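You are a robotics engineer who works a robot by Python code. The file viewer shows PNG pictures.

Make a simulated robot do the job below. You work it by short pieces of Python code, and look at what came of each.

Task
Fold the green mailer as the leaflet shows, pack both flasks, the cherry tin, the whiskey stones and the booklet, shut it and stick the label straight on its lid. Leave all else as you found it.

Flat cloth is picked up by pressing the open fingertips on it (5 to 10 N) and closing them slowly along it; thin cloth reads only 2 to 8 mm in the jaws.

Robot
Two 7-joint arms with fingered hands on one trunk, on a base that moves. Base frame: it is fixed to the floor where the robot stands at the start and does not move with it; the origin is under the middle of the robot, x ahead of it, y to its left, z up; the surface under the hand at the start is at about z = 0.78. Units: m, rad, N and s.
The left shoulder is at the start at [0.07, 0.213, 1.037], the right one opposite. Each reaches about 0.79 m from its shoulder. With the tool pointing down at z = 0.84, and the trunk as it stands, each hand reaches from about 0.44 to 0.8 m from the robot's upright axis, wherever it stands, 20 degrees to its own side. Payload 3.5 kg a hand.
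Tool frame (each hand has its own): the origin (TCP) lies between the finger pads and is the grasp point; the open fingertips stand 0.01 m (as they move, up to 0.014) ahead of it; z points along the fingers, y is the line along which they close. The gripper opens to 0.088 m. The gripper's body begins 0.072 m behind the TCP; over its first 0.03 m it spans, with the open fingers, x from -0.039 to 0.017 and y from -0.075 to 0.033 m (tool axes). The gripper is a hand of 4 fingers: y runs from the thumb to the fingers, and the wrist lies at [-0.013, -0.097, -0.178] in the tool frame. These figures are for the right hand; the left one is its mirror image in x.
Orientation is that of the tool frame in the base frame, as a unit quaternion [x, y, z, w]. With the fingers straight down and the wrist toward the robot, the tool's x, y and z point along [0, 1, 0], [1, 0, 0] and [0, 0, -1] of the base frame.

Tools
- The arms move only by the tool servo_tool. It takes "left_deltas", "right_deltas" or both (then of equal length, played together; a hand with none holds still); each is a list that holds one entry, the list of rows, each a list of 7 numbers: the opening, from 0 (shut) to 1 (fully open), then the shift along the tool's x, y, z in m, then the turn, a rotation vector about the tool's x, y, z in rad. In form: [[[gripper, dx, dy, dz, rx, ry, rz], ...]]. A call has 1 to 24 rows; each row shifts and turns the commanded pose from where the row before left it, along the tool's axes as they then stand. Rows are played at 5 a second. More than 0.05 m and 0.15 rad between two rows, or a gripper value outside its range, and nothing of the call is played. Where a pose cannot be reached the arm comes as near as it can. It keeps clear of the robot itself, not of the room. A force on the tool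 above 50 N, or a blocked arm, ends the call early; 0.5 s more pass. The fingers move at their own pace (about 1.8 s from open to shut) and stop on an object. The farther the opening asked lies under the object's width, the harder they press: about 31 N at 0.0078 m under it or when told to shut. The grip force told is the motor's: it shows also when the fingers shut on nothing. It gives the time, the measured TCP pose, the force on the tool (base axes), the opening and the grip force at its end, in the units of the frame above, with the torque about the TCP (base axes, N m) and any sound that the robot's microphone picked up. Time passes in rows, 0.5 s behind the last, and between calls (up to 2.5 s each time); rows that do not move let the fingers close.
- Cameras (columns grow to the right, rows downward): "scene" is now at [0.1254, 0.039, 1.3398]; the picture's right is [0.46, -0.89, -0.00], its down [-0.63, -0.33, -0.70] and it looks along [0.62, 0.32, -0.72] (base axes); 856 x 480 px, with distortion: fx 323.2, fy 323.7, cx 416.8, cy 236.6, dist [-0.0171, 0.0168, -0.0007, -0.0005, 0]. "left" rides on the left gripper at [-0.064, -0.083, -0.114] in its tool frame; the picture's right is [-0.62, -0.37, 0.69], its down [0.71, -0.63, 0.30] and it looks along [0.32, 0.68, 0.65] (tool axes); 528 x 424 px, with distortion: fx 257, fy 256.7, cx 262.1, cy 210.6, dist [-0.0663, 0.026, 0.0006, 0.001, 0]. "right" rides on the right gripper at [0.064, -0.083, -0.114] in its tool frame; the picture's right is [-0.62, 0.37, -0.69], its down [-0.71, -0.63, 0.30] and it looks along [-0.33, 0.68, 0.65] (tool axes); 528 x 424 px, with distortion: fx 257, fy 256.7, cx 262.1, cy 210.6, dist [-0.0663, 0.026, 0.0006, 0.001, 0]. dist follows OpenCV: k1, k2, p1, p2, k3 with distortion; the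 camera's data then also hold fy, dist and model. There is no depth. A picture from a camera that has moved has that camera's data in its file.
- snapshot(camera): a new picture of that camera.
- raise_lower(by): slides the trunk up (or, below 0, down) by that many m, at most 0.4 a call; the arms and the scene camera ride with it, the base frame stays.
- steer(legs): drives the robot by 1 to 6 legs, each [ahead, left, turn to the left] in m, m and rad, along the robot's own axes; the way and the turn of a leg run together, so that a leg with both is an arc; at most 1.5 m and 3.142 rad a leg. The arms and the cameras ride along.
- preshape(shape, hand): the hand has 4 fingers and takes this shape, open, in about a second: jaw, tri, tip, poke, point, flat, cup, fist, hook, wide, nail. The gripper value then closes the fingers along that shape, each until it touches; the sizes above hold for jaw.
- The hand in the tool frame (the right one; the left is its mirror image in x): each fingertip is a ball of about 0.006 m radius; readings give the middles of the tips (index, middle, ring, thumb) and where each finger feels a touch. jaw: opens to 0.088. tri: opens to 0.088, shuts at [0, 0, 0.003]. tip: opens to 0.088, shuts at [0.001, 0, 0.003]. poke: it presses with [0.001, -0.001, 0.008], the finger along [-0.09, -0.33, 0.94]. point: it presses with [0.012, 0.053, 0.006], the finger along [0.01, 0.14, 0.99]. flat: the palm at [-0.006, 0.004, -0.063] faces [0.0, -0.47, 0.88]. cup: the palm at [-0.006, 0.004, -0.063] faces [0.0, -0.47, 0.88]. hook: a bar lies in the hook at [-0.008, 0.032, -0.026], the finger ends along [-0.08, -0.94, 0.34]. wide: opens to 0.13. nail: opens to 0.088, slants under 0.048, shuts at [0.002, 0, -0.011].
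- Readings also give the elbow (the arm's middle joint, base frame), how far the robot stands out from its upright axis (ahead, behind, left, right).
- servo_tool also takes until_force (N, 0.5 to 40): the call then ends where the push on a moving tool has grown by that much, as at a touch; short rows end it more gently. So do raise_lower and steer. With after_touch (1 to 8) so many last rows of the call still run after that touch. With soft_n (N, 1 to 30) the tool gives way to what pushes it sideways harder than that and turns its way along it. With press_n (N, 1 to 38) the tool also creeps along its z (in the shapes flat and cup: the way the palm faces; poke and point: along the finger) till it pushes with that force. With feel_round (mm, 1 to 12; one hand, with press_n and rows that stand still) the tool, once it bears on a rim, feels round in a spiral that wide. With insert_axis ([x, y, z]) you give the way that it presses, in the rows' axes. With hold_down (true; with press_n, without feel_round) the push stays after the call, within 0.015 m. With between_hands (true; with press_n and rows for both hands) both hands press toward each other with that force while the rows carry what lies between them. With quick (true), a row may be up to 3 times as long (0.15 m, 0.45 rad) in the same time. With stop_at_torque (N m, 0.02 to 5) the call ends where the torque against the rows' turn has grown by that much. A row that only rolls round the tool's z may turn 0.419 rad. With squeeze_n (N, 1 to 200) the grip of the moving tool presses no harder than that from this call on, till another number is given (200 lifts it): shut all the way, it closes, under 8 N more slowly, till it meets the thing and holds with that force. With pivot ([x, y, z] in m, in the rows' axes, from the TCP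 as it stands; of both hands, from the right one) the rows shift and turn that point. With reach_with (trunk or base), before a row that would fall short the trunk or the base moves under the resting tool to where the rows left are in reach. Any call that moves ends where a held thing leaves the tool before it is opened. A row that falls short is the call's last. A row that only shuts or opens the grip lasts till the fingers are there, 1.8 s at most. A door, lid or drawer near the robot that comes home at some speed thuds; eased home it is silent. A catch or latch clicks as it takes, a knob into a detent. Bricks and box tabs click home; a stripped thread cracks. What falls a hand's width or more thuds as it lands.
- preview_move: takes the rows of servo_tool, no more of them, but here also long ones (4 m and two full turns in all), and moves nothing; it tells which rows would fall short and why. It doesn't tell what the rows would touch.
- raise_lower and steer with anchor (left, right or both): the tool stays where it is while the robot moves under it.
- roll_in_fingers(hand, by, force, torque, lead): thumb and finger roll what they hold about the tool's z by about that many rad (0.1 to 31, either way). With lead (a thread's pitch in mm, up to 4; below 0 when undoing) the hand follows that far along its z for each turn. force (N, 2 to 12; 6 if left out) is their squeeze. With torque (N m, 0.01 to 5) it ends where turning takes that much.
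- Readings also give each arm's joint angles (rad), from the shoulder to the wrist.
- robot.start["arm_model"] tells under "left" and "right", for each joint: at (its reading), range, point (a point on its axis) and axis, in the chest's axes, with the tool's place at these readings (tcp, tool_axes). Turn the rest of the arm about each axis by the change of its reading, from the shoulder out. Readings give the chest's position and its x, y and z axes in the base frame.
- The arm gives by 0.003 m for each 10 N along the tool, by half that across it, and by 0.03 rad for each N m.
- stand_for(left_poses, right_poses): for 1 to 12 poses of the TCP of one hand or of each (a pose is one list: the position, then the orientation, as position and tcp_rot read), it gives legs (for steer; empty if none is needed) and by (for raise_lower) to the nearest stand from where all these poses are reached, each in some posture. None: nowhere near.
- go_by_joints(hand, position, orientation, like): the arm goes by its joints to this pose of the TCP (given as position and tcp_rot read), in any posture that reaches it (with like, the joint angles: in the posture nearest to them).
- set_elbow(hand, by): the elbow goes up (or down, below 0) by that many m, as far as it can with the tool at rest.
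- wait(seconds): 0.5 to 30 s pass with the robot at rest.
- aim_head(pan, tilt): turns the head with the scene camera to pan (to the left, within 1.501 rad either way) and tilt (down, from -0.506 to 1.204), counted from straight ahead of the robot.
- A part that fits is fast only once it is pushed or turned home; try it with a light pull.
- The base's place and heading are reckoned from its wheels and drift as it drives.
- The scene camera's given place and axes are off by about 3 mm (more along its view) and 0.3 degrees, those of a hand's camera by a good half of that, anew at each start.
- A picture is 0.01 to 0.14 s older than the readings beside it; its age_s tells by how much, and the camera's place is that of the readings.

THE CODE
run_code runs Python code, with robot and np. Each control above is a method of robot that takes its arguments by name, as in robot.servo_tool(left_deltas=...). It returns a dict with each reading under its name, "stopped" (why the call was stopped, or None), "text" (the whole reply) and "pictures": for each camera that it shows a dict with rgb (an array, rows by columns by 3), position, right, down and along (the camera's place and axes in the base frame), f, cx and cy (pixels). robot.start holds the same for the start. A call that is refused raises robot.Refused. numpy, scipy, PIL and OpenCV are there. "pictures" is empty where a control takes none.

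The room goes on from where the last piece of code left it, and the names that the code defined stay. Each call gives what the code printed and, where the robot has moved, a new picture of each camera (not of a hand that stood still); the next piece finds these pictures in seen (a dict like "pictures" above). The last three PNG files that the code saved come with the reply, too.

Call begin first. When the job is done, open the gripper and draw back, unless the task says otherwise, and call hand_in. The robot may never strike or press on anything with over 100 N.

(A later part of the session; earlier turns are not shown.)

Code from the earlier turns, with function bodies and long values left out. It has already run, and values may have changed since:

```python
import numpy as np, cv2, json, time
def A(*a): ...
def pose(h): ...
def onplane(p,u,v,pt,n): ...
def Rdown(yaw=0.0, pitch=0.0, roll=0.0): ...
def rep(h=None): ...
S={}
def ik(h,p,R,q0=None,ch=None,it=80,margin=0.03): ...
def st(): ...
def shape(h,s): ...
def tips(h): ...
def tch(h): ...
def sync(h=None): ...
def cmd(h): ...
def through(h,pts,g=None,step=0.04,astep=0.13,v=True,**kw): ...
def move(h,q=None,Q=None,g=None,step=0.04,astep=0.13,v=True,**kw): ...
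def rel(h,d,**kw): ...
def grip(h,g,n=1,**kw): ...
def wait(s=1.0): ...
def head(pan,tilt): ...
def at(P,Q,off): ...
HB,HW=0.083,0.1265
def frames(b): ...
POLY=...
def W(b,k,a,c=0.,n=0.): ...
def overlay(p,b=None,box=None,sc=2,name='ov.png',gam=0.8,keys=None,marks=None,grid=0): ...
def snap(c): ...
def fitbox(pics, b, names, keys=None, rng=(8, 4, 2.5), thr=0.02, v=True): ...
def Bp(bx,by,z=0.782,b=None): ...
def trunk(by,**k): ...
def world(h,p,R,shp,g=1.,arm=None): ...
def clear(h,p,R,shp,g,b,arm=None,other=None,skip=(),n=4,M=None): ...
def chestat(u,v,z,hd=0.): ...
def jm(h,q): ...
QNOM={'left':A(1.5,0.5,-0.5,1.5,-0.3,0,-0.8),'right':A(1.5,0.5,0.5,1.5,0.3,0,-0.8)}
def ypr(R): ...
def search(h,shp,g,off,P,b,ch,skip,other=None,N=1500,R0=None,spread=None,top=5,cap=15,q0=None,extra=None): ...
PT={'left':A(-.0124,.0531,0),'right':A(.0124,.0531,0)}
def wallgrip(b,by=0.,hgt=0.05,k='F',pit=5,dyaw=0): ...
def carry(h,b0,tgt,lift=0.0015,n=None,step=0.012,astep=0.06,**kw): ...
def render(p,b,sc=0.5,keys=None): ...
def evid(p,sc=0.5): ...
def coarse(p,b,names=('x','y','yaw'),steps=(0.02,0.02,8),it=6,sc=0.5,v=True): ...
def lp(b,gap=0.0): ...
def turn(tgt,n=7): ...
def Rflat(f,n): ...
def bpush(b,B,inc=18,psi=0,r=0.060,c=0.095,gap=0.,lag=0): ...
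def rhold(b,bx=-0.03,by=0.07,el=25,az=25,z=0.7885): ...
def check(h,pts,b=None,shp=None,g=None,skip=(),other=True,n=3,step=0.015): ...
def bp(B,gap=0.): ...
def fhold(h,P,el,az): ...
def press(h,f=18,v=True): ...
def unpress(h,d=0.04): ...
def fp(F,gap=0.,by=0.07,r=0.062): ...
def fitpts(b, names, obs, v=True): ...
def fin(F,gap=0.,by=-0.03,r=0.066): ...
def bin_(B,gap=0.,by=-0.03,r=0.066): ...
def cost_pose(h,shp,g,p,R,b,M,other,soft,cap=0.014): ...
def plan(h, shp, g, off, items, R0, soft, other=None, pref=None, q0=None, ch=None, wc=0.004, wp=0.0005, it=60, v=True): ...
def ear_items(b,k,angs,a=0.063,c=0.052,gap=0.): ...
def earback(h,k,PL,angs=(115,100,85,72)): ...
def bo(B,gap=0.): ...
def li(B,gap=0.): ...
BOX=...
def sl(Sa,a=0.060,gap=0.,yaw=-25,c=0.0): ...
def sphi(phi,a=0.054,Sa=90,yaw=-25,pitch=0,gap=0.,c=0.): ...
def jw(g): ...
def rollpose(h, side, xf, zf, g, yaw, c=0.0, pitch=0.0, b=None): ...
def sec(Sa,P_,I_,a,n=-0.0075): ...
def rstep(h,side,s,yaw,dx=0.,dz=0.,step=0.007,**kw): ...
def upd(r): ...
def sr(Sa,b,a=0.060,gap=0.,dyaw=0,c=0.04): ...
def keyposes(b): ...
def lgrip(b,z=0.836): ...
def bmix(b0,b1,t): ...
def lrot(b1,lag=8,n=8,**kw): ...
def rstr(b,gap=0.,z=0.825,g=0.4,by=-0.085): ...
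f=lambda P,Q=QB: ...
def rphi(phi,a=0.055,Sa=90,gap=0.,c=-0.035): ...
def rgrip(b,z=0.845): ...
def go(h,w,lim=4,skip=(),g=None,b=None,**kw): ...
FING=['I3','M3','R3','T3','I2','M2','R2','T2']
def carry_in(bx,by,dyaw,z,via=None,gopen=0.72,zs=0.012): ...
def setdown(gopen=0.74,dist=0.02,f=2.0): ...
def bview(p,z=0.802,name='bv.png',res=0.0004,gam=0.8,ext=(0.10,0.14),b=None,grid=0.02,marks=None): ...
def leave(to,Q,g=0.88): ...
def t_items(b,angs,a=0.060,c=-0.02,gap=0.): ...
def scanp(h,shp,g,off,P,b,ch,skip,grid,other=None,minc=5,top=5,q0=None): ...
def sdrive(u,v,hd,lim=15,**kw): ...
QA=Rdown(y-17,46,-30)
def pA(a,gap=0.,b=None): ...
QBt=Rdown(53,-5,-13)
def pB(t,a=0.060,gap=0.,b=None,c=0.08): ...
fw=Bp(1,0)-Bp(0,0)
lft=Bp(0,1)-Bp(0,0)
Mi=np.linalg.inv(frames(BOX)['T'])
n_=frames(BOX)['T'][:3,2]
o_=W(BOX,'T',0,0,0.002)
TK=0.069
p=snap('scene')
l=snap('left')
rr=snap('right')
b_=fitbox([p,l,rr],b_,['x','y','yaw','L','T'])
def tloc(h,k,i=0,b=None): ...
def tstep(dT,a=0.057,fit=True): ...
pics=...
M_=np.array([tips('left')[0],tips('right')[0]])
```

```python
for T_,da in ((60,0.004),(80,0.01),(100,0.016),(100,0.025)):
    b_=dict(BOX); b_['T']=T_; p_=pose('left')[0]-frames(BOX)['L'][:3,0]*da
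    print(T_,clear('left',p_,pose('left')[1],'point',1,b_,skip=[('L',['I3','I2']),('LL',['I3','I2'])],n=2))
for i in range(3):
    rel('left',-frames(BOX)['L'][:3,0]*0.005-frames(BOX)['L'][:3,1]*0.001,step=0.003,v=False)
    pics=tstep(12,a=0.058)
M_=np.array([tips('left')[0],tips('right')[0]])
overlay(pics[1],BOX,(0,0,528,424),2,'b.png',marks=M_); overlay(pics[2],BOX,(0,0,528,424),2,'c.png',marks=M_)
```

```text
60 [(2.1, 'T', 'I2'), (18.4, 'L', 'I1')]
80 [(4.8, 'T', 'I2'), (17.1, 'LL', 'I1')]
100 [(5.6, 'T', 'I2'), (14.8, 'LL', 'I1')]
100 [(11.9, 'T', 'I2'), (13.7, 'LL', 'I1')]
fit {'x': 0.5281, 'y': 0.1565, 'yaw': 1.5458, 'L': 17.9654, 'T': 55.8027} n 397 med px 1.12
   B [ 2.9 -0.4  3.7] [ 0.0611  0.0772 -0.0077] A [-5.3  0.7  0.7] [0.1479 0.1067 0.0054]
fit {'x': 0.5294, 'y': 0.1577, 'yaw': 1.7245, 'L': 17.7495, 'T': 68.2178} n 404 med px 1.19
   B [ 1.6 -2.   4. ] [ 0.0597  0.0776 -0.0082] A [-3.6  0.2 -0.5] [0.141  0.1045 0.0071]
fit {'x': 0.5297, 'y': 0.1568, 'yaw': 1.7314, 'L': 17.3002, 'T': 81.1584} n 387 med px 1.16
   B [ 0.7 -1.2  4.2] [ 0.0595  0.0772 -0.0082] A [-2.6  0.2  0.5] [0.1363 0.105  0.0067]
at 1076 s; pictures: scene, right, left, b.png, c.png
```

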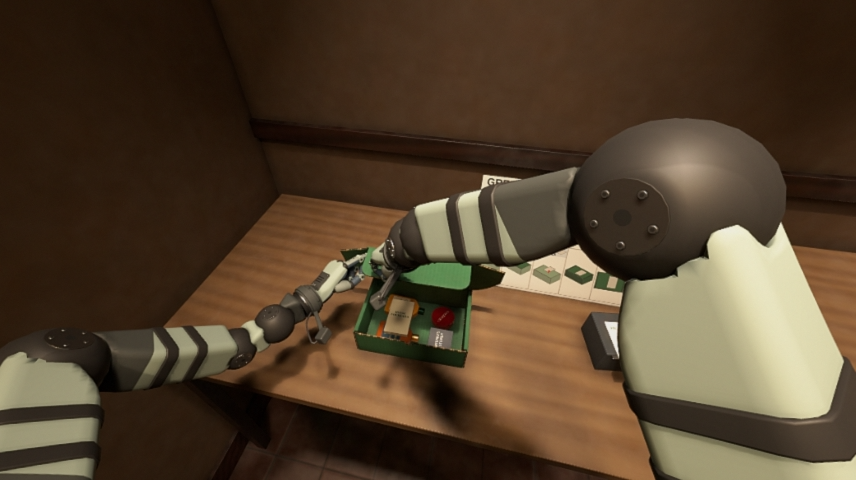

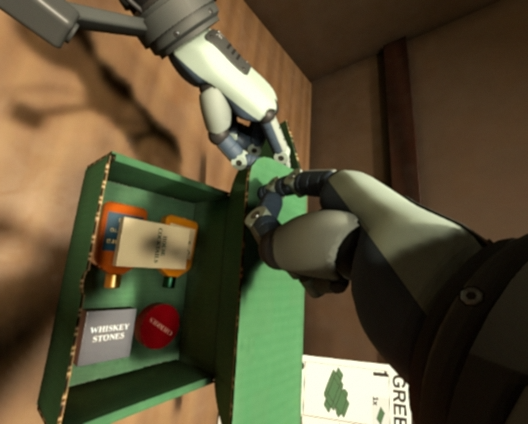

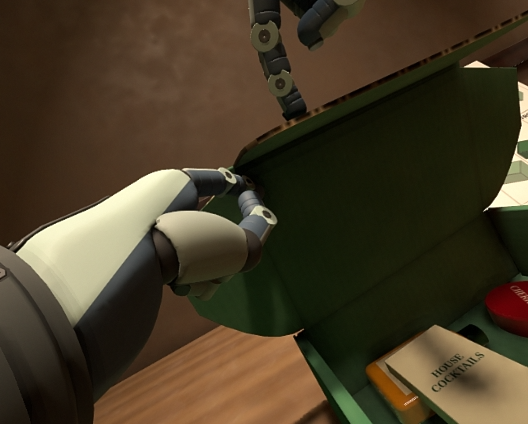

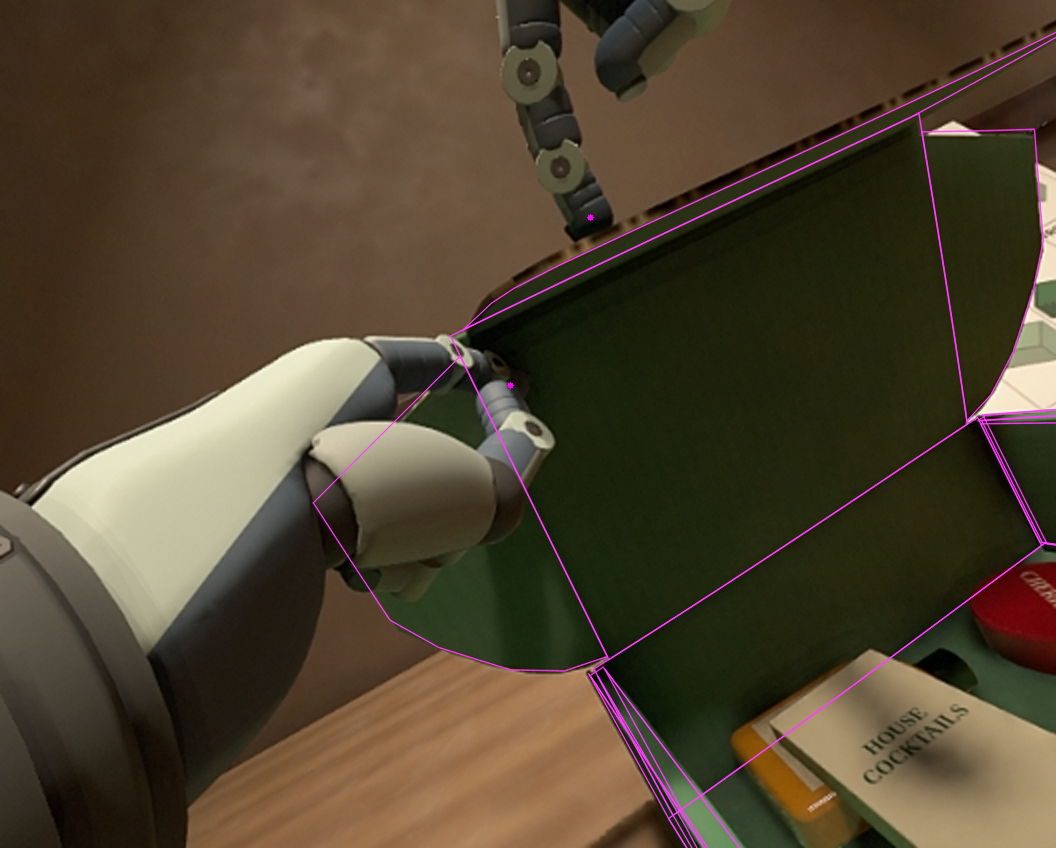

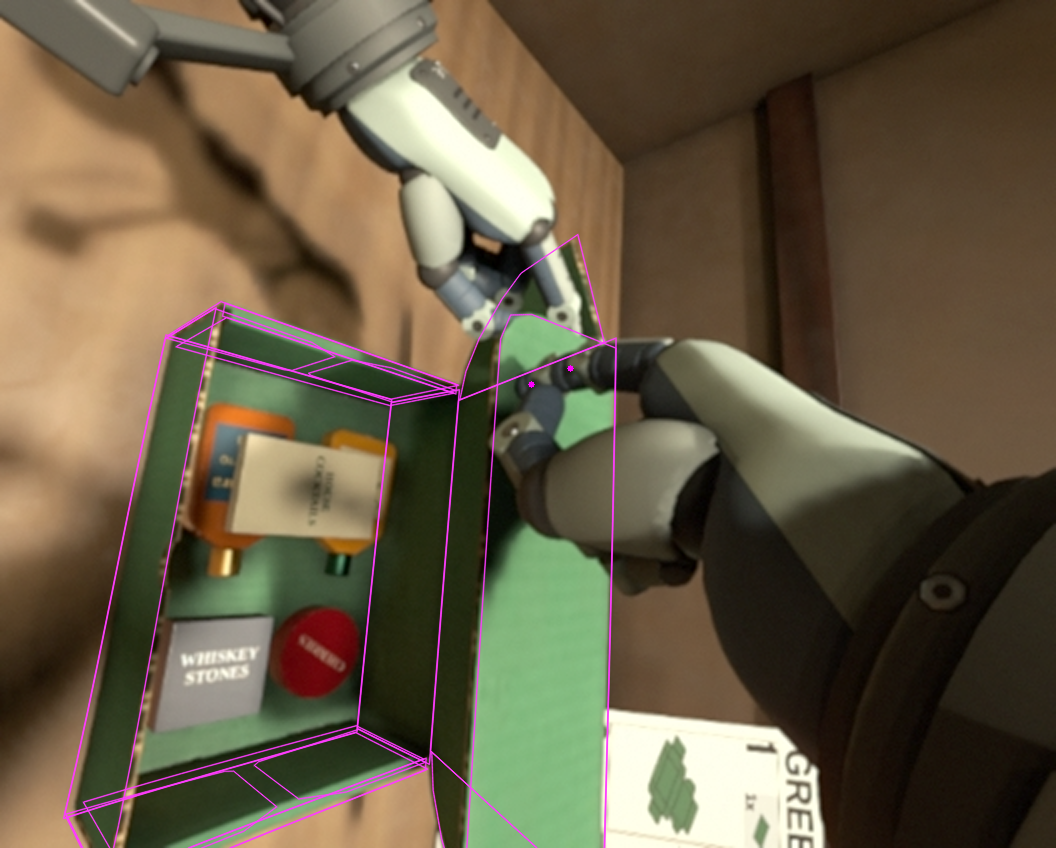

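```python
for dT in (11,10):
    rel('left',-frames(BOX)['L'][:3,0]*0.006-frames(BOX)['L'][:3,1]*0.001,step=0.003,v=False)
    pics=tstep(dT,a=0.058)
M_=np.array([tips('left')[0],tips('right')[0]])
overlay(pics[1],BOX,(0,0,528,424),2,'b.png',marks=M_); overlay(pics[2],BOX,(0,0,528,424),2,'c.png',marks=M_)
```

```text
fit {'x': 0.5299, 'y': 0.1575, 'yaw': 1.9232, 'L': 18.0057, 'T': 91.3084} n 404 med px 1.38
   B [-1.8 -0.2  3.7] [ 0.0564  0.0754 -0.0071] A [-0.3 -0.4 -0.3] [0.128  0.1033 0.0051]
fit {'x': 0.5299, 'y': 0.1577, 'yaw': 1.6871, 'L': 17.4231, 'T': 102.0616} n 397 med px 1.04
   B [-0.3 -0.2  3.3] [ 0.0589  0.0768 -0.0065] A [-0.7  0.1 -0.4] [0.1236 0.1003 0.0073]
at 1081 s; pictures: scene, right, left, b.png, c.png
```

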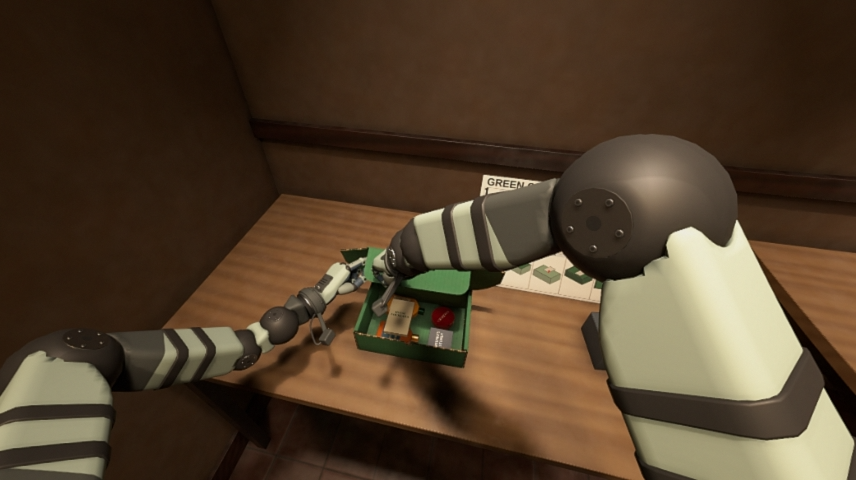

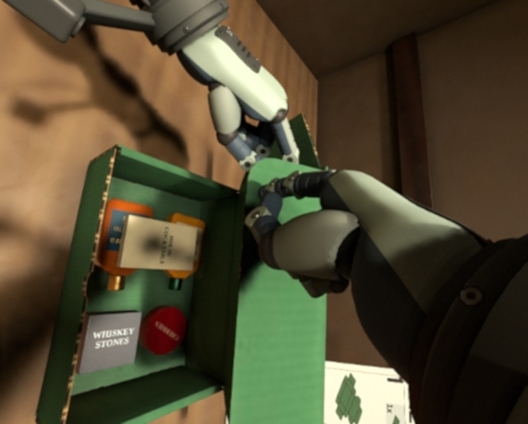

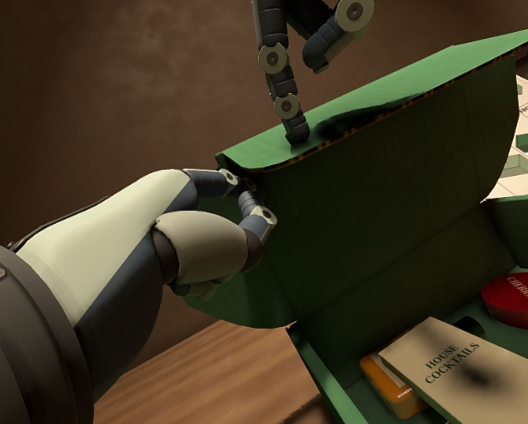

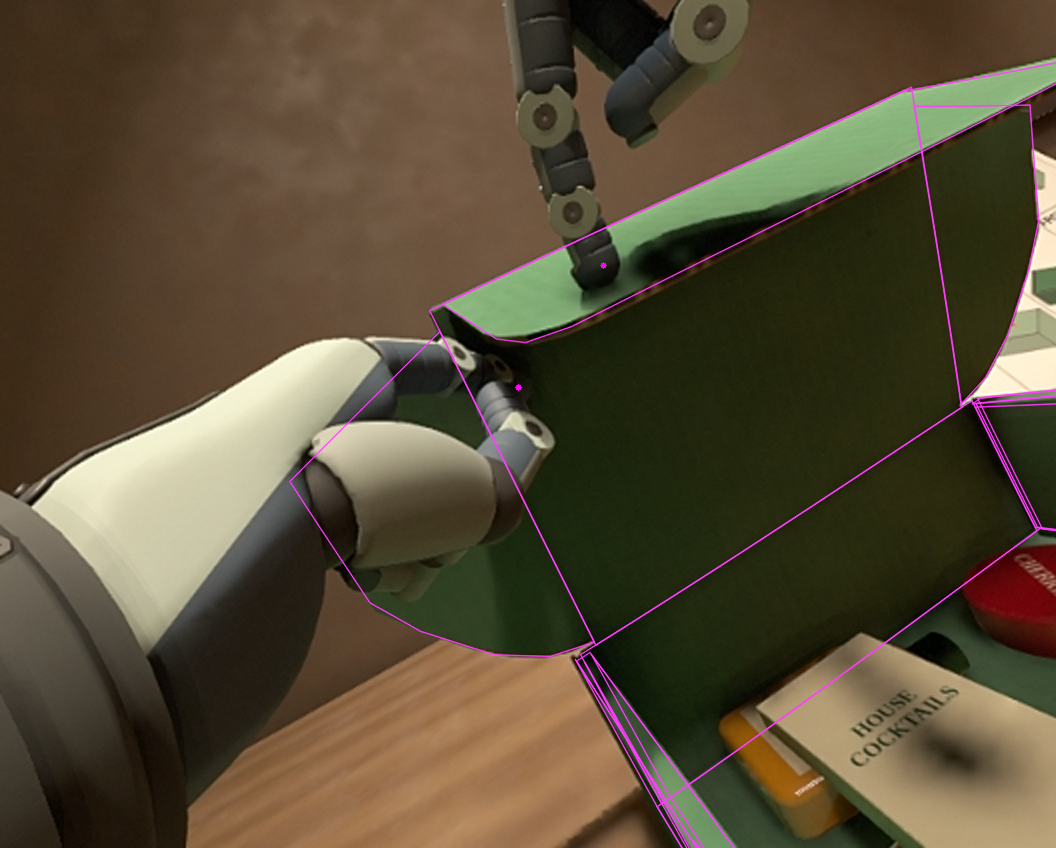

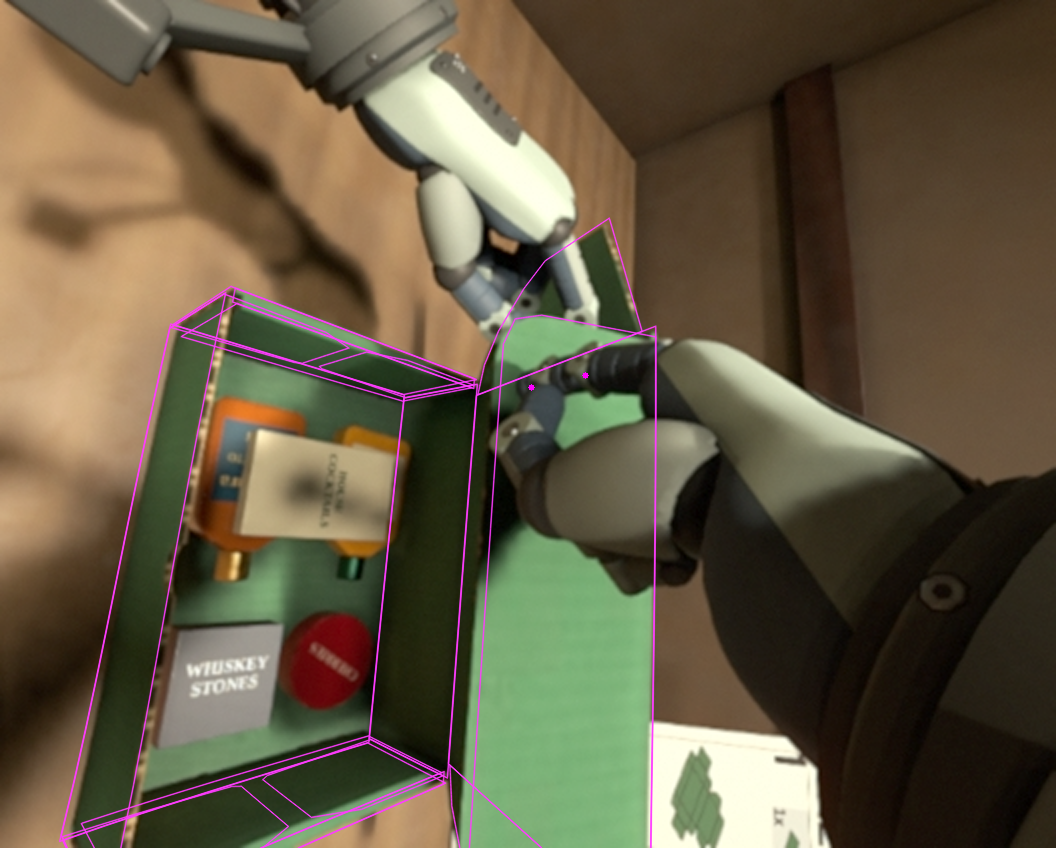

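```python
wait(1.5); print(S['right_mean force'])
for i in range(3):
    pics=tstep(-11,a=0.058); wait(1.0); print('   mean',S['right_mean force'])
rel('right',[0,0,0.05],step=0.01); sync('right')
p_,Q=cmd('left'); through('left',[(p_-fw*0.03+lft*0.04-A(0,0,0.01),Q),(p_-fw*0.10+lft*0.12,Rdown(-25,25,-15))],step=0.02); sync('left')
go('right',[(A(0.47,0.0,1.10),Rdown(65,0,-5)),(A(0.46,-0.10,1.0),Rdown(75,15,0))],step=0.035)
b_=dict(BOX); b_.update(T=70,L=8)
pics=[snap('scene'),snap('left'),snap('right')]; b_=fitbox(pics,coarse(pics[0],b_,('L','T'),(4,6)),['x','y','yaw','L','T','LL','LR']); BOX.update(b_)
overlay(pics[0],BOX,None,4,'a.png');overlay(pics[1],BOX,(0,0,528,424),2,'b.png'); overlay(pics[2],BOX,(0,0,528,424),2,'c.png')
```

```text
[-0.48, -0.46, 3.03]
fit {'x': 0.5292, 'y': 0.1568, 'yaw': 1.9339, 'L': 16.0835, 'T': 92.0443} n 415 med px 1.03
   B [0.7 0.3 1.7] [ 0.0605  0.0789 -0.0051] A [-0.1  0.3  0. ] [0.123  0.1016 0.0083]
   mean [-0.67, 0.23, 1.77]
fit {'x': 0.5304, 'y': 0.1579, 'yaw': 1.8042, 'L': 14.2897, 'T': 86.6551} n 393 med px 1.26
   B [ 0.1 -0.5  1.7] [ 0.0648  0.0762 -0.0097] A [ 0.1 -1.  -0.3] [0.124  0.0994 0.0131]
   mean [0.38, -0.49, 1.42]
fit {'x': 0.5322, 'y': 0.1575, 'yaw': 2.1475, 'L': 12.0058, 'T': 79.5273} n 402 med px 1.13
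   B [-0.2 -0.1  1.6] [ 0.065   0.0763 -0.0094] A [-0.2  0.  -0.1] [0.1236 0.0995 0.0194]
   mean [0.01, -0.45, 0.77]
right at [0.4941 0.1854 1.084 ] err [ 2.2 -0.4  0.4] 0.1 deg F [-0.6  0.2  0. ] w 0.0805  
left at [0.4134 0.3684 0.9362] err [ 1.8 -0.   0.1] 0.5 deg F [-0.6  0.4 -0.3] w 0.0  
check right [(54.2, 'T', 'I3'), (82.0, 'L', 'I3'), (101.9, 'LL', 'I3')] ik 0.000 [ 2.58  0.87 -0.05  2.   -0.27 -0.44 -1.57]
right at [ 0.4596 -0.101   0.9996] err [-0.4 -1.  -0.4] 0.3 deg F [ 0.2 -0.3  0.4] w 0.0805  
coarse {'L': 8.5, 'T': 70.0}
fit {'x': 0.5295, 'y': 0.1587, 'yaw': 1.3039, 'L': 6.597, 'T': 74.8077, 'LL': 3.5003, 'LR': -2.2978} n 570 med px 0.83
at 1096 s; pictures: scene, right, left, a.png, b.png, c.png
```

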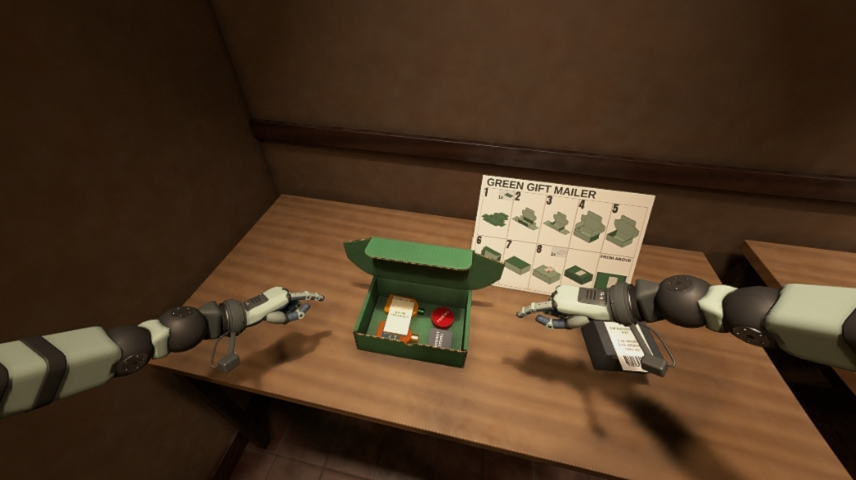

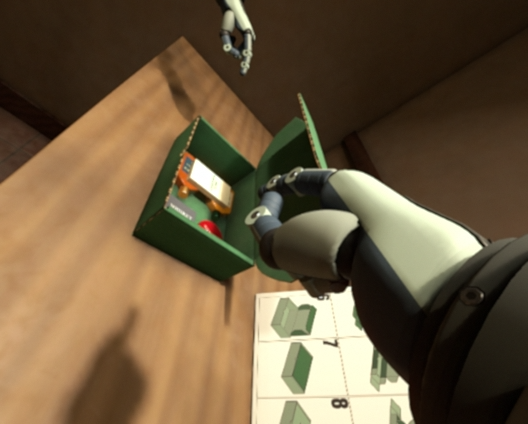

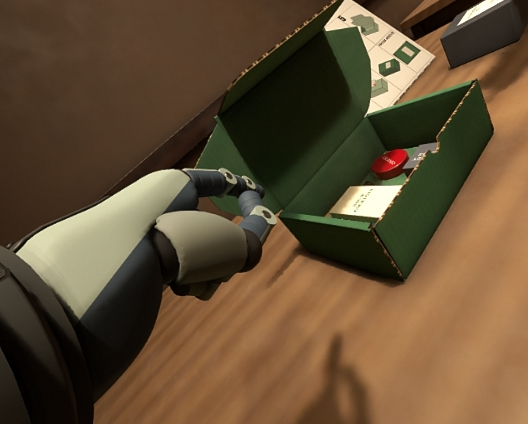

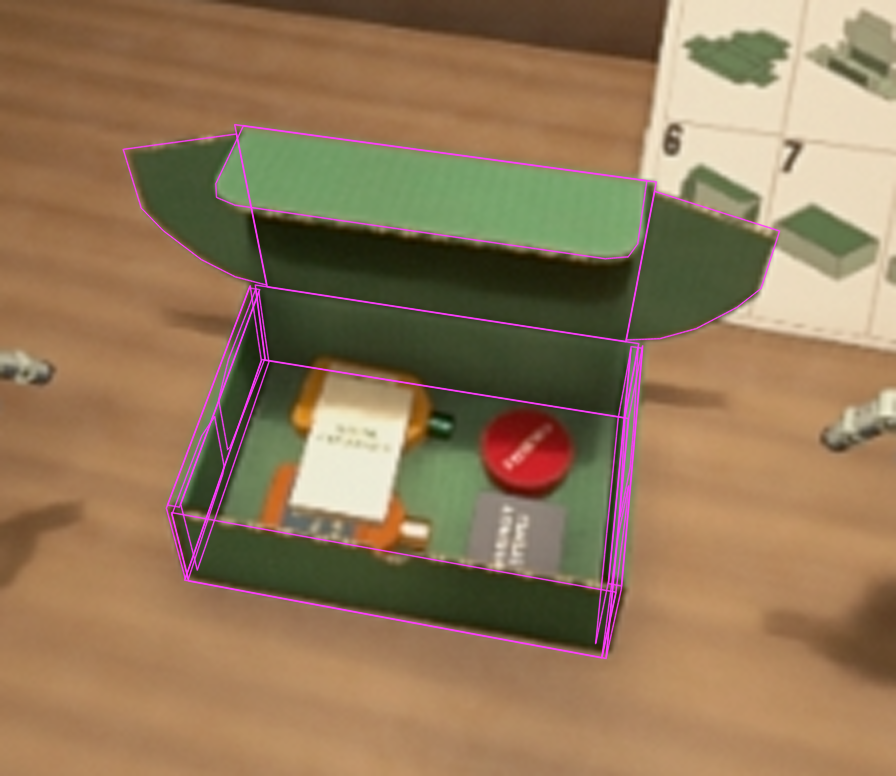

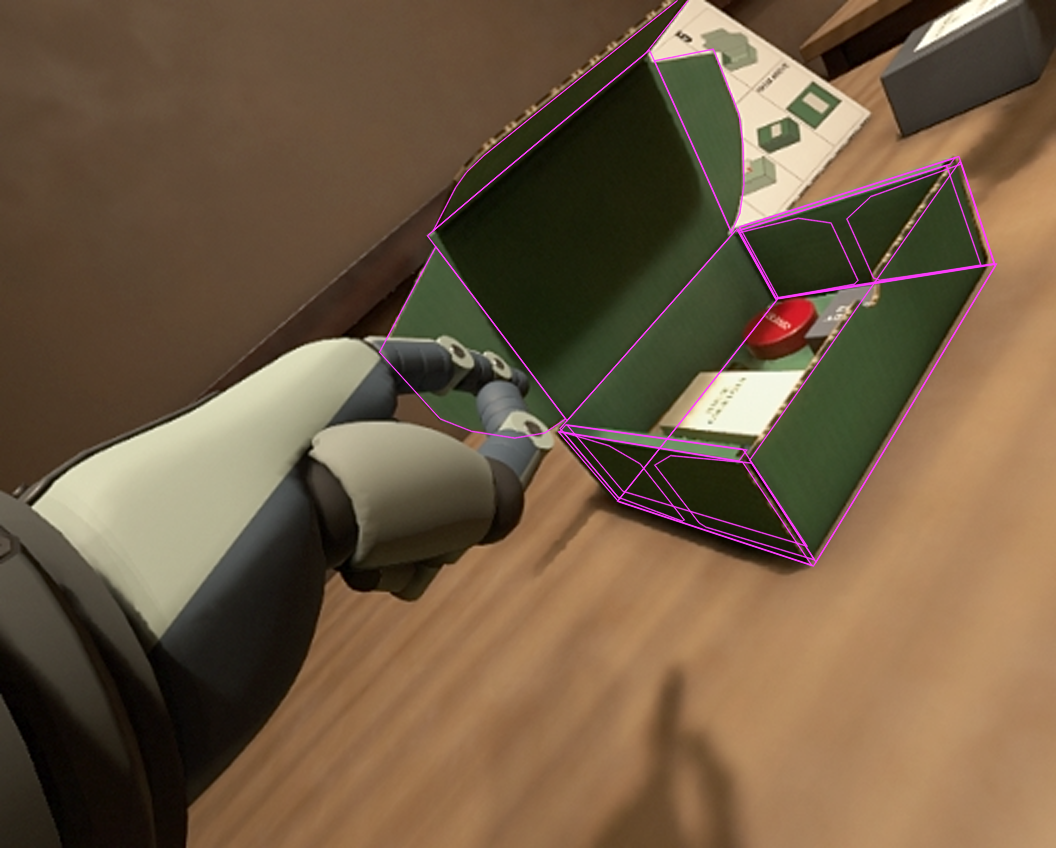

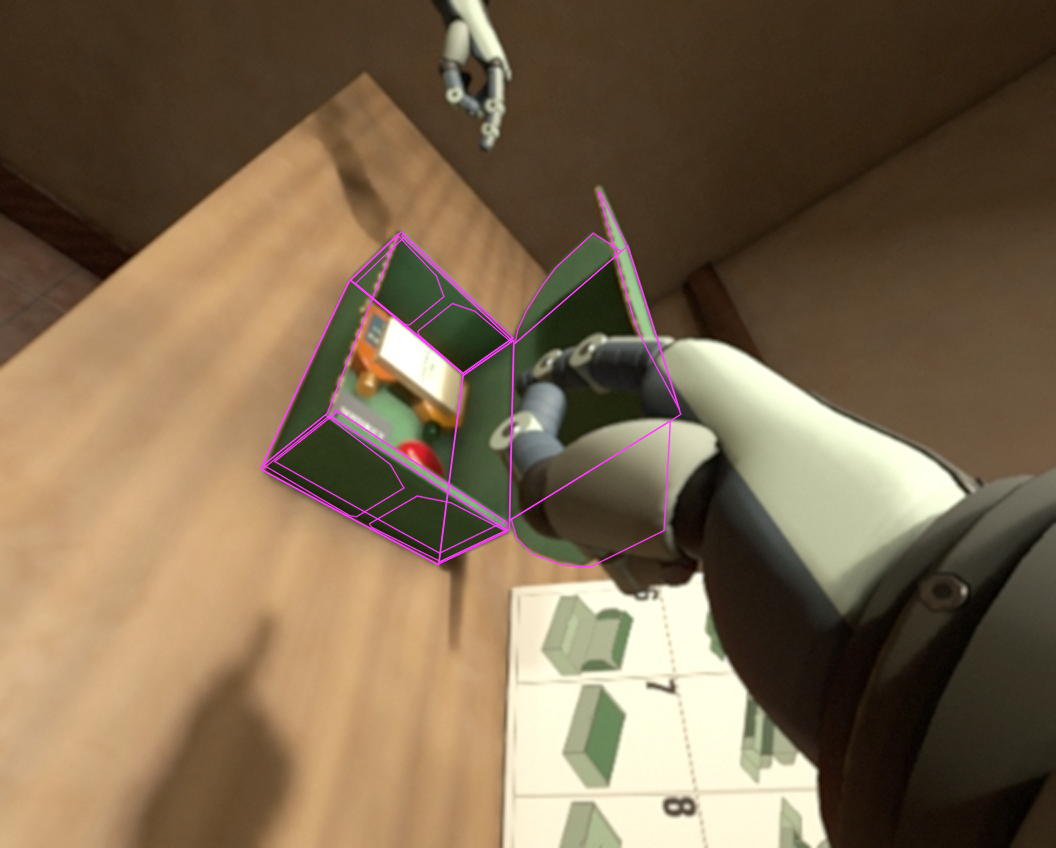

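```python
BOX.update(LL=0,LR=0)
def f_items(b,k,angs,a=0.058,c=0.075,gap=0.,Ls=None):
    sg=1 if k=='LR' else -1; out=[]
    for i,t in enumerate(angs):
        bb=dict(b); bb[k]=t
        if Ls is not None: bb['L']=Ls[i]
        out.append((W(bb,k,a,sg*c,-0.0068-gap),bb))
    return out
def fpin(h,b=None,z=0.832):
    b=BOX if b is None else b; sg=1 if h=='left' else -1
    return Bp(-HB+0.0015,-sg*0.01,z,b),Rdown(b['yaw']-sg*4)
print(W(BOX,'LR',0.058,0.075),W(BOX,'LL',0.058,-0.075))
y=BOX['yaw']; angs=[0,20,40,60,80,100,118,130]; Ls=[7,14,16,15,12,9,6,4]
CH=chestat(0.0,0.15,1.2,0.0)
q,e,an,arm=ik('left',*fpin('left'),QNOM['left'],CH); print('pin',e,jm('left',q)); oth=world('left',*fpin('left'),'jaw',0.0,arm)
pref=[Rdown(y+np.interp(t,[0,60,130],[88,75,50]),50,0) for t in angs]
PR_=plan('right','point',1.0,PT['right'],f_items(BOX,'LR',angs,Ls=Ls),pref[0],[('LR',['I3','I2'],0.0)],other=oth,pref=pref,q0=QNOM['right'],ch=CH)
for (u,v,hd,z) in [(0.0,0.15,0,1.2),(-0.04,0.15,0,1.2),(-0.04,0.15,0,1.13),(0.0,0.15,0,1.13),(0.04,0.15,0,1.2)]:
    ch=chestat(u,v,z,hd); o=[]
    for h,p_,Q in [('left',*fpin('left'))]+[('right',a,b_) for a,b_,_ in PR_[::2]+PR_[-1:]]:
        q,e,an,arm=ik(h,p_,Q,QNOM[h],ch,it=50); o.append('X%.0f'%((e+.1*an)*1000) if e+.1*an>0.002 else '%.2f/%d'%jm(h,q))
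    print(u,v,hd,z,o)
```

```text
[ 0.6082 -0.0135  0.9355] [0.6003 0.3344 0.9355]
pin 1.5754030774767832e-06 (0.03, 2)
0 [89. 50.  0.] [(15.7, 'LR', 'I1'), (21.8, 'disp', 'wrist')] [(-0.0, 'LR', 'I3')] ik 0.053 (0.1, 4)
1 [89. 50.  0.] [(16.2, 'disp', 'wrist'), (20.7, 'LR', 'T3')] [(-0.0, 'LR', 'I3')] ik 0.033 (0.1, 4)
2 [87. 49.  2.] [(13.9, 'disp', 'wrist'), (25.1, 'LR', 'T3')] [(-0.1, 'LR', 'I3')] ik 0.015 (0.1, 4)
3 [84. 49.  4.] [(16.2, 'disp', 'wrist'), (29.5, 'LR', 'T3')] [(-0.1, 'LR', 'I3')] ik 0.000 (0.03, 4)
4 [82. 49.  3.] [(25.7, 'disp', 'wrist'), (31.8, 'LR', 'I1')] [(-0.2, 'LR', 'I3')] ik 0.000 (0.03, 4)
5 [80. 50.  3.] [(30.7, 'LR', 'I1'), (41.7, 'disp', 'wrist')] [(-0.3, 'LR', 'I3')] ik 0.001 (0.03, 7)
6 [76. 49.  4.] [(27.8, 'LR', 'I1'), (35.2, 'L', 'R1')] [(-0.4, 'LR', 'I3')] ik 0.008 (0.03, 7)
7 [73. 48.  4.] [(25.1, 'LR', 'I1'), (26.4, 'L', 'R1')] [(-0.5, 'LR', 'I3')] ik 0.013 (0.03, 7)
0.0 0.15 0 1.2 ['0.03/2', 'X53', 'X16', '0.46/4', '0.55/5', '0.56/5']
-0.04 0.15 0 1.2 ['0.03/2', 'X87', 'X47', 'X11', '0.26/4', '0.37/4']
-0.04 0.15 0 1.13 ['0.03/2', 'X66', 'X23', '0.43/4', '0.67/5', '0.67/5']
0.0 0.15 0 1.13 ['0.03/2', 'X32', '0.37/4', '0.63/5', '0.63/5', '0.67/5']
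0.04 0.15 0 1.2 ['0.03/2', 'X24', '0.41/6', '0.52/5', '0.52/5', '0.56/5']
at 1096 s; pictures: none, as the robot has not moved
```

```python
def fpin(h,b=None,z=0.832):
    b=BOX if b is None else b; sg=1 if h=='left' else -1
    return Bp(-HB+0.0015,sg*0.025,z,b),Rdown(b['yaw']-sg*4)
CH=chestat(0.03,0.10,1.17,0.0)
q,e,an,arm=ik('left',*fpin('left'),QNOM['left'],CH); print('pin',e,jm('left',q)); oth=world('left',*fpin('left'),'jaw',0.0,arm)
pref=[Rdown(y+np.interp(t,[0,60,130],[82,70,50]),np.interp(t,[0,130],[32,40]),0) for t in angs]
PR_=plan('right','point',1.0,PT['right'],f_items(BOX,'LR',angs,Ls=Ls),pref[0],[('LR',['I3','I2'],0.0)],other=oth,pref=pref,q0=QNOM['right'],ch=CH,wp=0.002)
for (u,v,hd,z) in [(0.0,0.10,0,1.17),(0.03,0.10,0,1.17),(0.03,0.06,0,1.17),(0.0,0.06,0,1.17),(0.0,0.10,-0.15,1.17),(0.03,0.15,-0.15,1.17),(0.0,0.035,0.1,1.17)]:
    ch=chestat(u,v,z,hd); o=[]
    for h,p_,Q in [('left',*fpin('left'))]+[('right',a,b_) for a,b_,_ in PR_[::2]+PR_[-1:]]:
        q,e,an,arm=ik(h,p_,Q,QNOM[h],ch,it=50); o.append('X%.0f'%((e+.1*an)*1000) if e+.1*an>0.002 else '%.2f/%d'%jm(h,q))
    print(u,v,hd,z,o)
```

```text
pin 3.631599434550027e-05 (0.03, 2)
0 [83. 36.  8.] [(12.9, 'LR', 'I1'), (51.3, 'L', 'I3')] [(-0.0, 'LR', 'I3')] ik 0.000 (0.45, 4)
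1 [82. 35.  5.] [(18.1, 'LR', 'I1'), (51.2, 'L', 'I3')] [(-0.0, 'LR', 'I3')] ik 0.000 (0.73, 5)
2 [79. 34.  3.] [(21.3, 'LR', 'I1'), (51.1, 'L', 'I3')] [(-0.0, 'LR', 'I3')] ik 0.000 (0.67, 5)
3 [77. 34.  2.] [(23.9, 'LR', 'I1'), (51.0, 'L', 'I3')] [(-0.1, 'LR', 'I3')] ik 0.000 (0.69, 5)
4 [73. 36.  1.] [(25.0, 'LR', 'I1'), (50.9, 'L', 'I3')] [(-0.1, 'LR', 'I3')] ik 0.000 (0.7, 5)
5 [68. 36.  1.] [(25.2, 'LR', 'I1'), (50.5, 'L', 'I2')] [(-0.2, 'LR', 'I3')] ik 0.000 (0.73, 5)
6 [64. 38. -0.] [(25.0, 'LR', 'I1'), (46.9, 'L', 'I3')] [(-0.3, 'LR', 'I3')] ik 0.000 (0.73, 5)
7 [60. 39.  1.] [(25.2, 'LR', 'I1'), (41.3, 'L', 'I3')] [(-0.4, 'LR', 'I3')] ik 0.000 (0.72, 5)
0.0 0.1 0 1.17 ['0.03/2', 'X17', '0.87/5', '0.87/5', '0.87/5', '0.84/5']
0.03 0.1 0 1.17 ['0.03/2', '0.45/4', '0.88/5', '0.89/5', '0.80/4', '0.78/4']
0.03 0.06 0 1.17 ['0.05/2', '0.57/4', '0.91/5', '0.90/5', '0.79/4', '0.78/4']
0.0 0.06 0 1.17 ['0.12/2', 'X9', '0.90/5', '0.89/5', '0.89/5', '0.86/5']
0.0 0.1 -0.15 1.17 ['0.10/2', 'X42', '0.71/4', '0.90/2', '0.89/2', '0.87/2']
0.03 0.15 -0.15 1.17 ['0.03/2', 'X28', '0.87/4', '0.88/5', '0.88/5', '0.85/5']
0.0 0.035 0.1 1.17 ['0.12/2', '0.46/4', '0.89/5', '0.89/5', '0.83/4', '0.82/4']
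at 1096 s; pictures: none, as the robot has not moved
```

```python
shape('left','jaw'); sync('left')
go('right',[(A(0.44,-0.08,1.0),Rdown(80,30,0))])
sdrive(0.025,0.06,0.05); trunk(-0.025); head(0.12,0.8)
pics=[snap('scene'),snap('left'),snap('right')]; BOX.update(fitbox(pics,coarse(pics[0],BOX),['x','y','yaw','L','T']))
def holdfront(h,f=11):
    pp,QQ=fpin(h); sg=1 if h=='left' else -1
    go(h,[(pp+A(0,0,0.075)+lft*sg*0.09-fw*0.02,Rdown(BOX['yaw']-sg*25),0.4),(pp+A(0,0,0.06),QQ,0.4)],g=0.4,step=0.03)
    go(h,[(pp,QQ,0.4)],step=0.015,skip=[('contents',FING)])
    grip(h,0.0,n=2,squeeze_n=25); rep(h)
    for i in range(6):
        rel(h,[0,0,-0.002],step=0.001,v=False)
        if S[h+'_contact_force'][2]>f: break
    rep(h); print(tch(h))
fw=Bp(1,0)-Bp(0,0); lft=Bp(0,1)-Bp(0,0)
holdfront('left')
p=snap('scene'); BOX.update(fitbox([p,snap('right')],BOX,['x','y','yaw','L','T'])); overlay(p,BOX,None,4,'a.png')
```

```text
check right [(118.0, 'T', 'I3'), (140.1, 'LR', 'R1'), (160.8, 'L', 'I3')] ik 0.000 [ 2.46  1.05 -0.01  2.   -0.42 -0.52 -1.71]
right at [ 0.4382 -0.08    0.9976] err [-1.8  0.  -2.4] 0.4 deg F [-0.2 -0.5  0.4] w 0.0805  
drive clearance (np.float64(18.2), 'left', 'LL', 'R2')
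left p [0.5164 0.3184 0.9371] q [ 0.8664  0.4326 -0.0133  0.2491] F [-0.1949  0.045   0.5   ] M [-0.012  -0.0075 -0.04  ] w 0.0795 gf 0.1 jaw
right p [ 0.472  -0.1261  0.9998] q [0.1599 0.9527 0.2546 0.0441] F [ 0.5171 -0.4273 -0.1   ] M [-0.0165 -0.027  -0.02  ] w 0.0805 gf 0.1 point
base [0.0264 0.0587 0.0501] chest [0.0287 0.06   1.2004] out [0.565, 0.265, 0.548, 0.544] elb [0.2079 0.5424 1.2365] [ 0.2311 -0.3984  1.2992]
qL [2.016, 1.126, 0.417, 1.824, -0.293, -0.26, -1.422] qR [2.478, 1.051, -0.031, 2.012, -0.426, -0.522, -1.716]
coarse {'x': 0.5295, 'y': 0.1537, 'yaw': 1.3039}
fit {'x': 0.5288, 'y': 0.1593, 'yaw': 1.3335, 'L': 6.8287, 'T': 74.928} n 559 med px 1.11
check left [(30.1, 'F', 'T3'), (36.3, 'IL', 'M3'), (37.3, 'SL', 'T3')] ik 0.000 [2.15 0.19 0.65 2.27 0.73 0.61 0.17]
left at [0.4469 0.1834 0.8918] err [ 0.2  1.  -0.2] 0.4 deg F [-0.6 -1.3 -0.4] w 0.0346  
check left [(15.2, 'F', 'T3'), (40.8, 'base', 'I3'), (41.5, 'contents', 'I1')] ik 0.000 [1.98 0.15 0.58 2.17 0.65 0.74 0.12]
left at [0.4463 0.1832 0.8316] err [-0.4  0.8 -0.4] 0.4 deg F [-0.4 -0.8  0.4] w 0.0346  
left p [0.4461 0.1835 0.8312] q [ 0.7255  0.6882  0.0012 -0.0019] F [1.2068 0.3372 0.2   ] M [ 0.0412  0.0007 -0.11  ] w 0.0005 gf 25.1 jaw
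left p [0.4468 0.1814 0.8291] q [0.7259 0.6877 0.003  0.0003] F [-1.4164  1.8665 13.7   ] M [ 0.0067  0.0292 -0.1   ] w 0.0 gf 25.2 jaw
{'I': array([0.448 , 0.1765, 0.8263]), 'M': array([0.4462, 0.1888, 0.8273]), 'R': array([0.4461, 0.2031, 0.8286]), 'T': array([0.4437, 0.1816, 0.8267])}
fit {'x': 0.524, 'y': 0.1568, 'yaw': 2.5022, 'L': 5.566, 'T': 78.1747} n 322 med px 0.91
at 1116 s; pictures: scene, right, left, a.png
```

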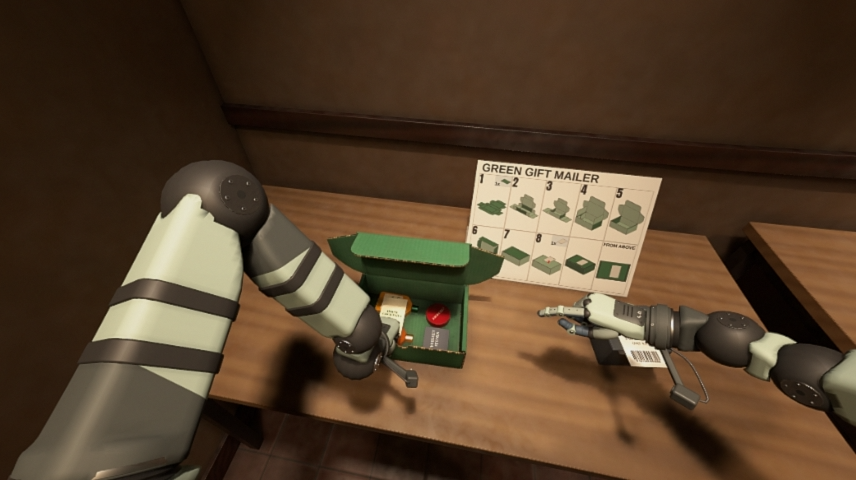

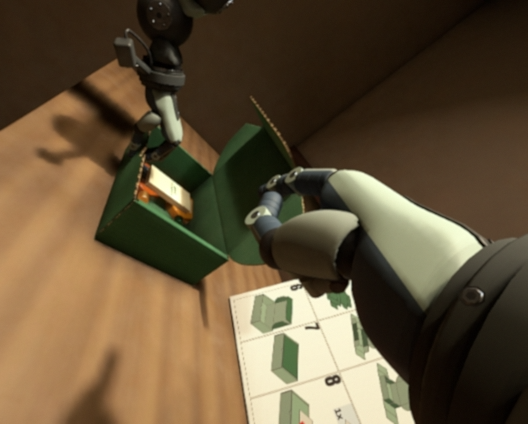

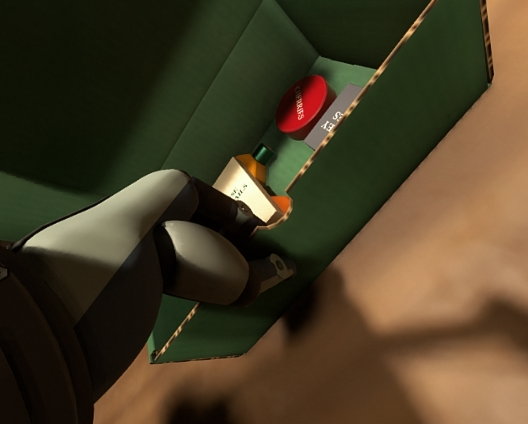

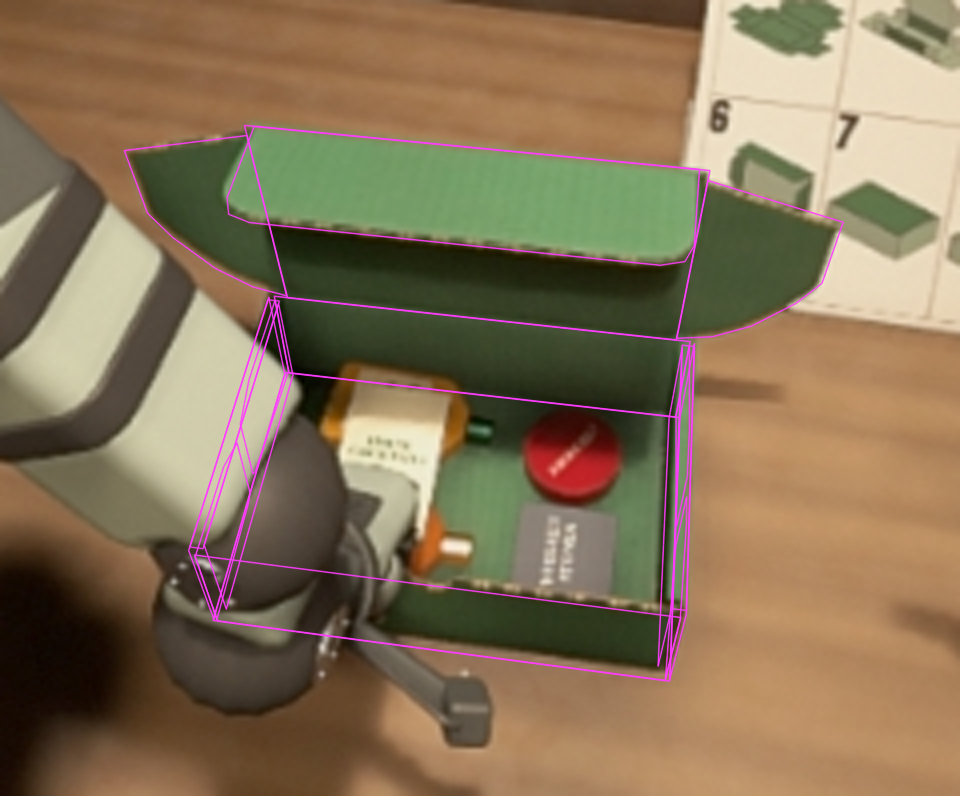

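```python
def allpics(): return [snap('scene'),snap('left'),snap('right')]
BOX.update(x=0.528,y=0.158,yaw=2.0,T=75,L=6.7); pics=allpics(); BOX.update(fitbox(pics,BOX,['x','y','yaw','L','T'],rng=(5,3)))
def QF_(h,t):
    sg=1 if h=='right' else -1
    return Rdown(BOX['yaw']+sg*np.interp(t,[0,60,130],[82,75,59]),np.interp(t,[0,60,130],[36,34,39]),sg*np.interp(t,[0,60,130],[7,2,0]))
def fpose(h,k,t,gap=0.,a=0.058,c=0.075):
    Q=QF_(h,t); return at(f_items(BOX,k,[t],a=a,c=c,gap=gap)[0][0],Q,PT[h]),Q
def fapproach(h,k):
    sg=1 if h=='right' else -1; p0,Q0=fpose(h,k,0,gap=0.012)
    go(h,[(p0-lft*sg*0.06+A(0,0,0.02),Q0)],step=0.03); go(h,[(p0,Q0)],step=0.012,lim=2)
    move(h,*fpose(h,k,0,gap=0.0),step=0.005)
def fstep(h,k,dT,a=0.058,c=0.075):
    sg=1 if k=='LR' else -1; loc=tloc(h,k); tgt=dict(BOX); tgt[k]+=dT
    Q=QF_(h,tgt[k]); P=W(tgt,k,a,0.5*(sg*c+loc[1]),loc[2]); p_,Q0=cmd(h); tipc=p_+Q0@PT[h]
    move(h,at(tipc+P-tips(h)[0],Q,PT[h]),Q,step=0.005,v=False)
    b_=dict(BOX); b_[k]+=dT*0.85
    pics=allpics(); b_=fitbox(pics,b_,['x','y','yaw','L',k],rng=(7,3)); BOX.update(b_); o='left' if h=='right' else 'right'
    print('   F',np.round(S[h+'_contact_force'],1),np.round(tloc(h,k),4),'hold',np.round(S[o+'_contact_force'],1))
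    return pics
fapproach('right','LR')
for dT in (10,12,14): pics=fstep('right','LR',dT)
M_=tips('right')[:1]; overlay(pics[0],BOX,None,4,'a.png',marks=M_); overlay(pics[2],BOX,(0,0,528,424),2,'c.png',marks=M_)
```

```text
fit {'x': 0.5266, 'y': 0.1575, 'yaw': 1.9185, 'L': 6.478, 'T': 76.9674} n 392 med px 0.97
check right [(40.8, 'LR', 'I3'), (82.0, 'disp', 'ring'), (110.7, 'L', 'I3')] ik 0.000 [ 1.27  0.44  1.31  0.26 -0.33 -1.6  -1.52]
right at [ 0.6365 -0.1171  0.9251] err [ 1.4 -0.8 -0.1] 0.4 deg F [-0.9 -0.7  0.1] w 0.0805  
check right [(12.0, 'LR', 'I3'), (54.0, 'L', 'I3'), (74.7, 'disp', 'arm')] ik 0.000 [ 1.26  0.44  1.2   0.46 -0.49 -1.37 -1.41]
right at [ 0.634  -0.055   0.9061] err [0.3 1.4 0.9] 0.4 deg F [-0.5 -0.3 -0.7] w 0.0805  
right at [ 0.6212 -0.0575  0.9044] err [-0.6 -0.7  0.5] 0.4 deg F [ 0.6  0.7 -0.6] w 0.0805  
fit {'x': 0.5279, 'y': 0.1579, 'yaw': 2.6543, 'L': 9.5244, 'LR': 8.6} n 431 med px 0.95
   F [ 1.6 -1.3  1.1] [ 0.0585  0.0735 -0.0069] hold [-2.   1.3 13.1]
fit {'x': 0.5277, 'y': 0.1576, 'yaw': 2.5216, 'L': 14.2425, 'LR': 14.2541} n 441 med px 1.01
   F [ 2.6 -0.9 -0.2] [ 0.0568  0.0763 -0.0062] hold [-2.4  1.5 12.1]
fit {'x': 0.5273, 'y': 0.1569, 'yaw': 2.582, 'L': 17.402, 'LR': 19.7392} n 401 med px 1.05
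   F [ 1.8 -0.2 -0.2] [ 0.0549  0.0774 -0.0045] hold [-1.5  1.  12.6]
at 1125 s; pictures: scene, right, a.png, c.png
```

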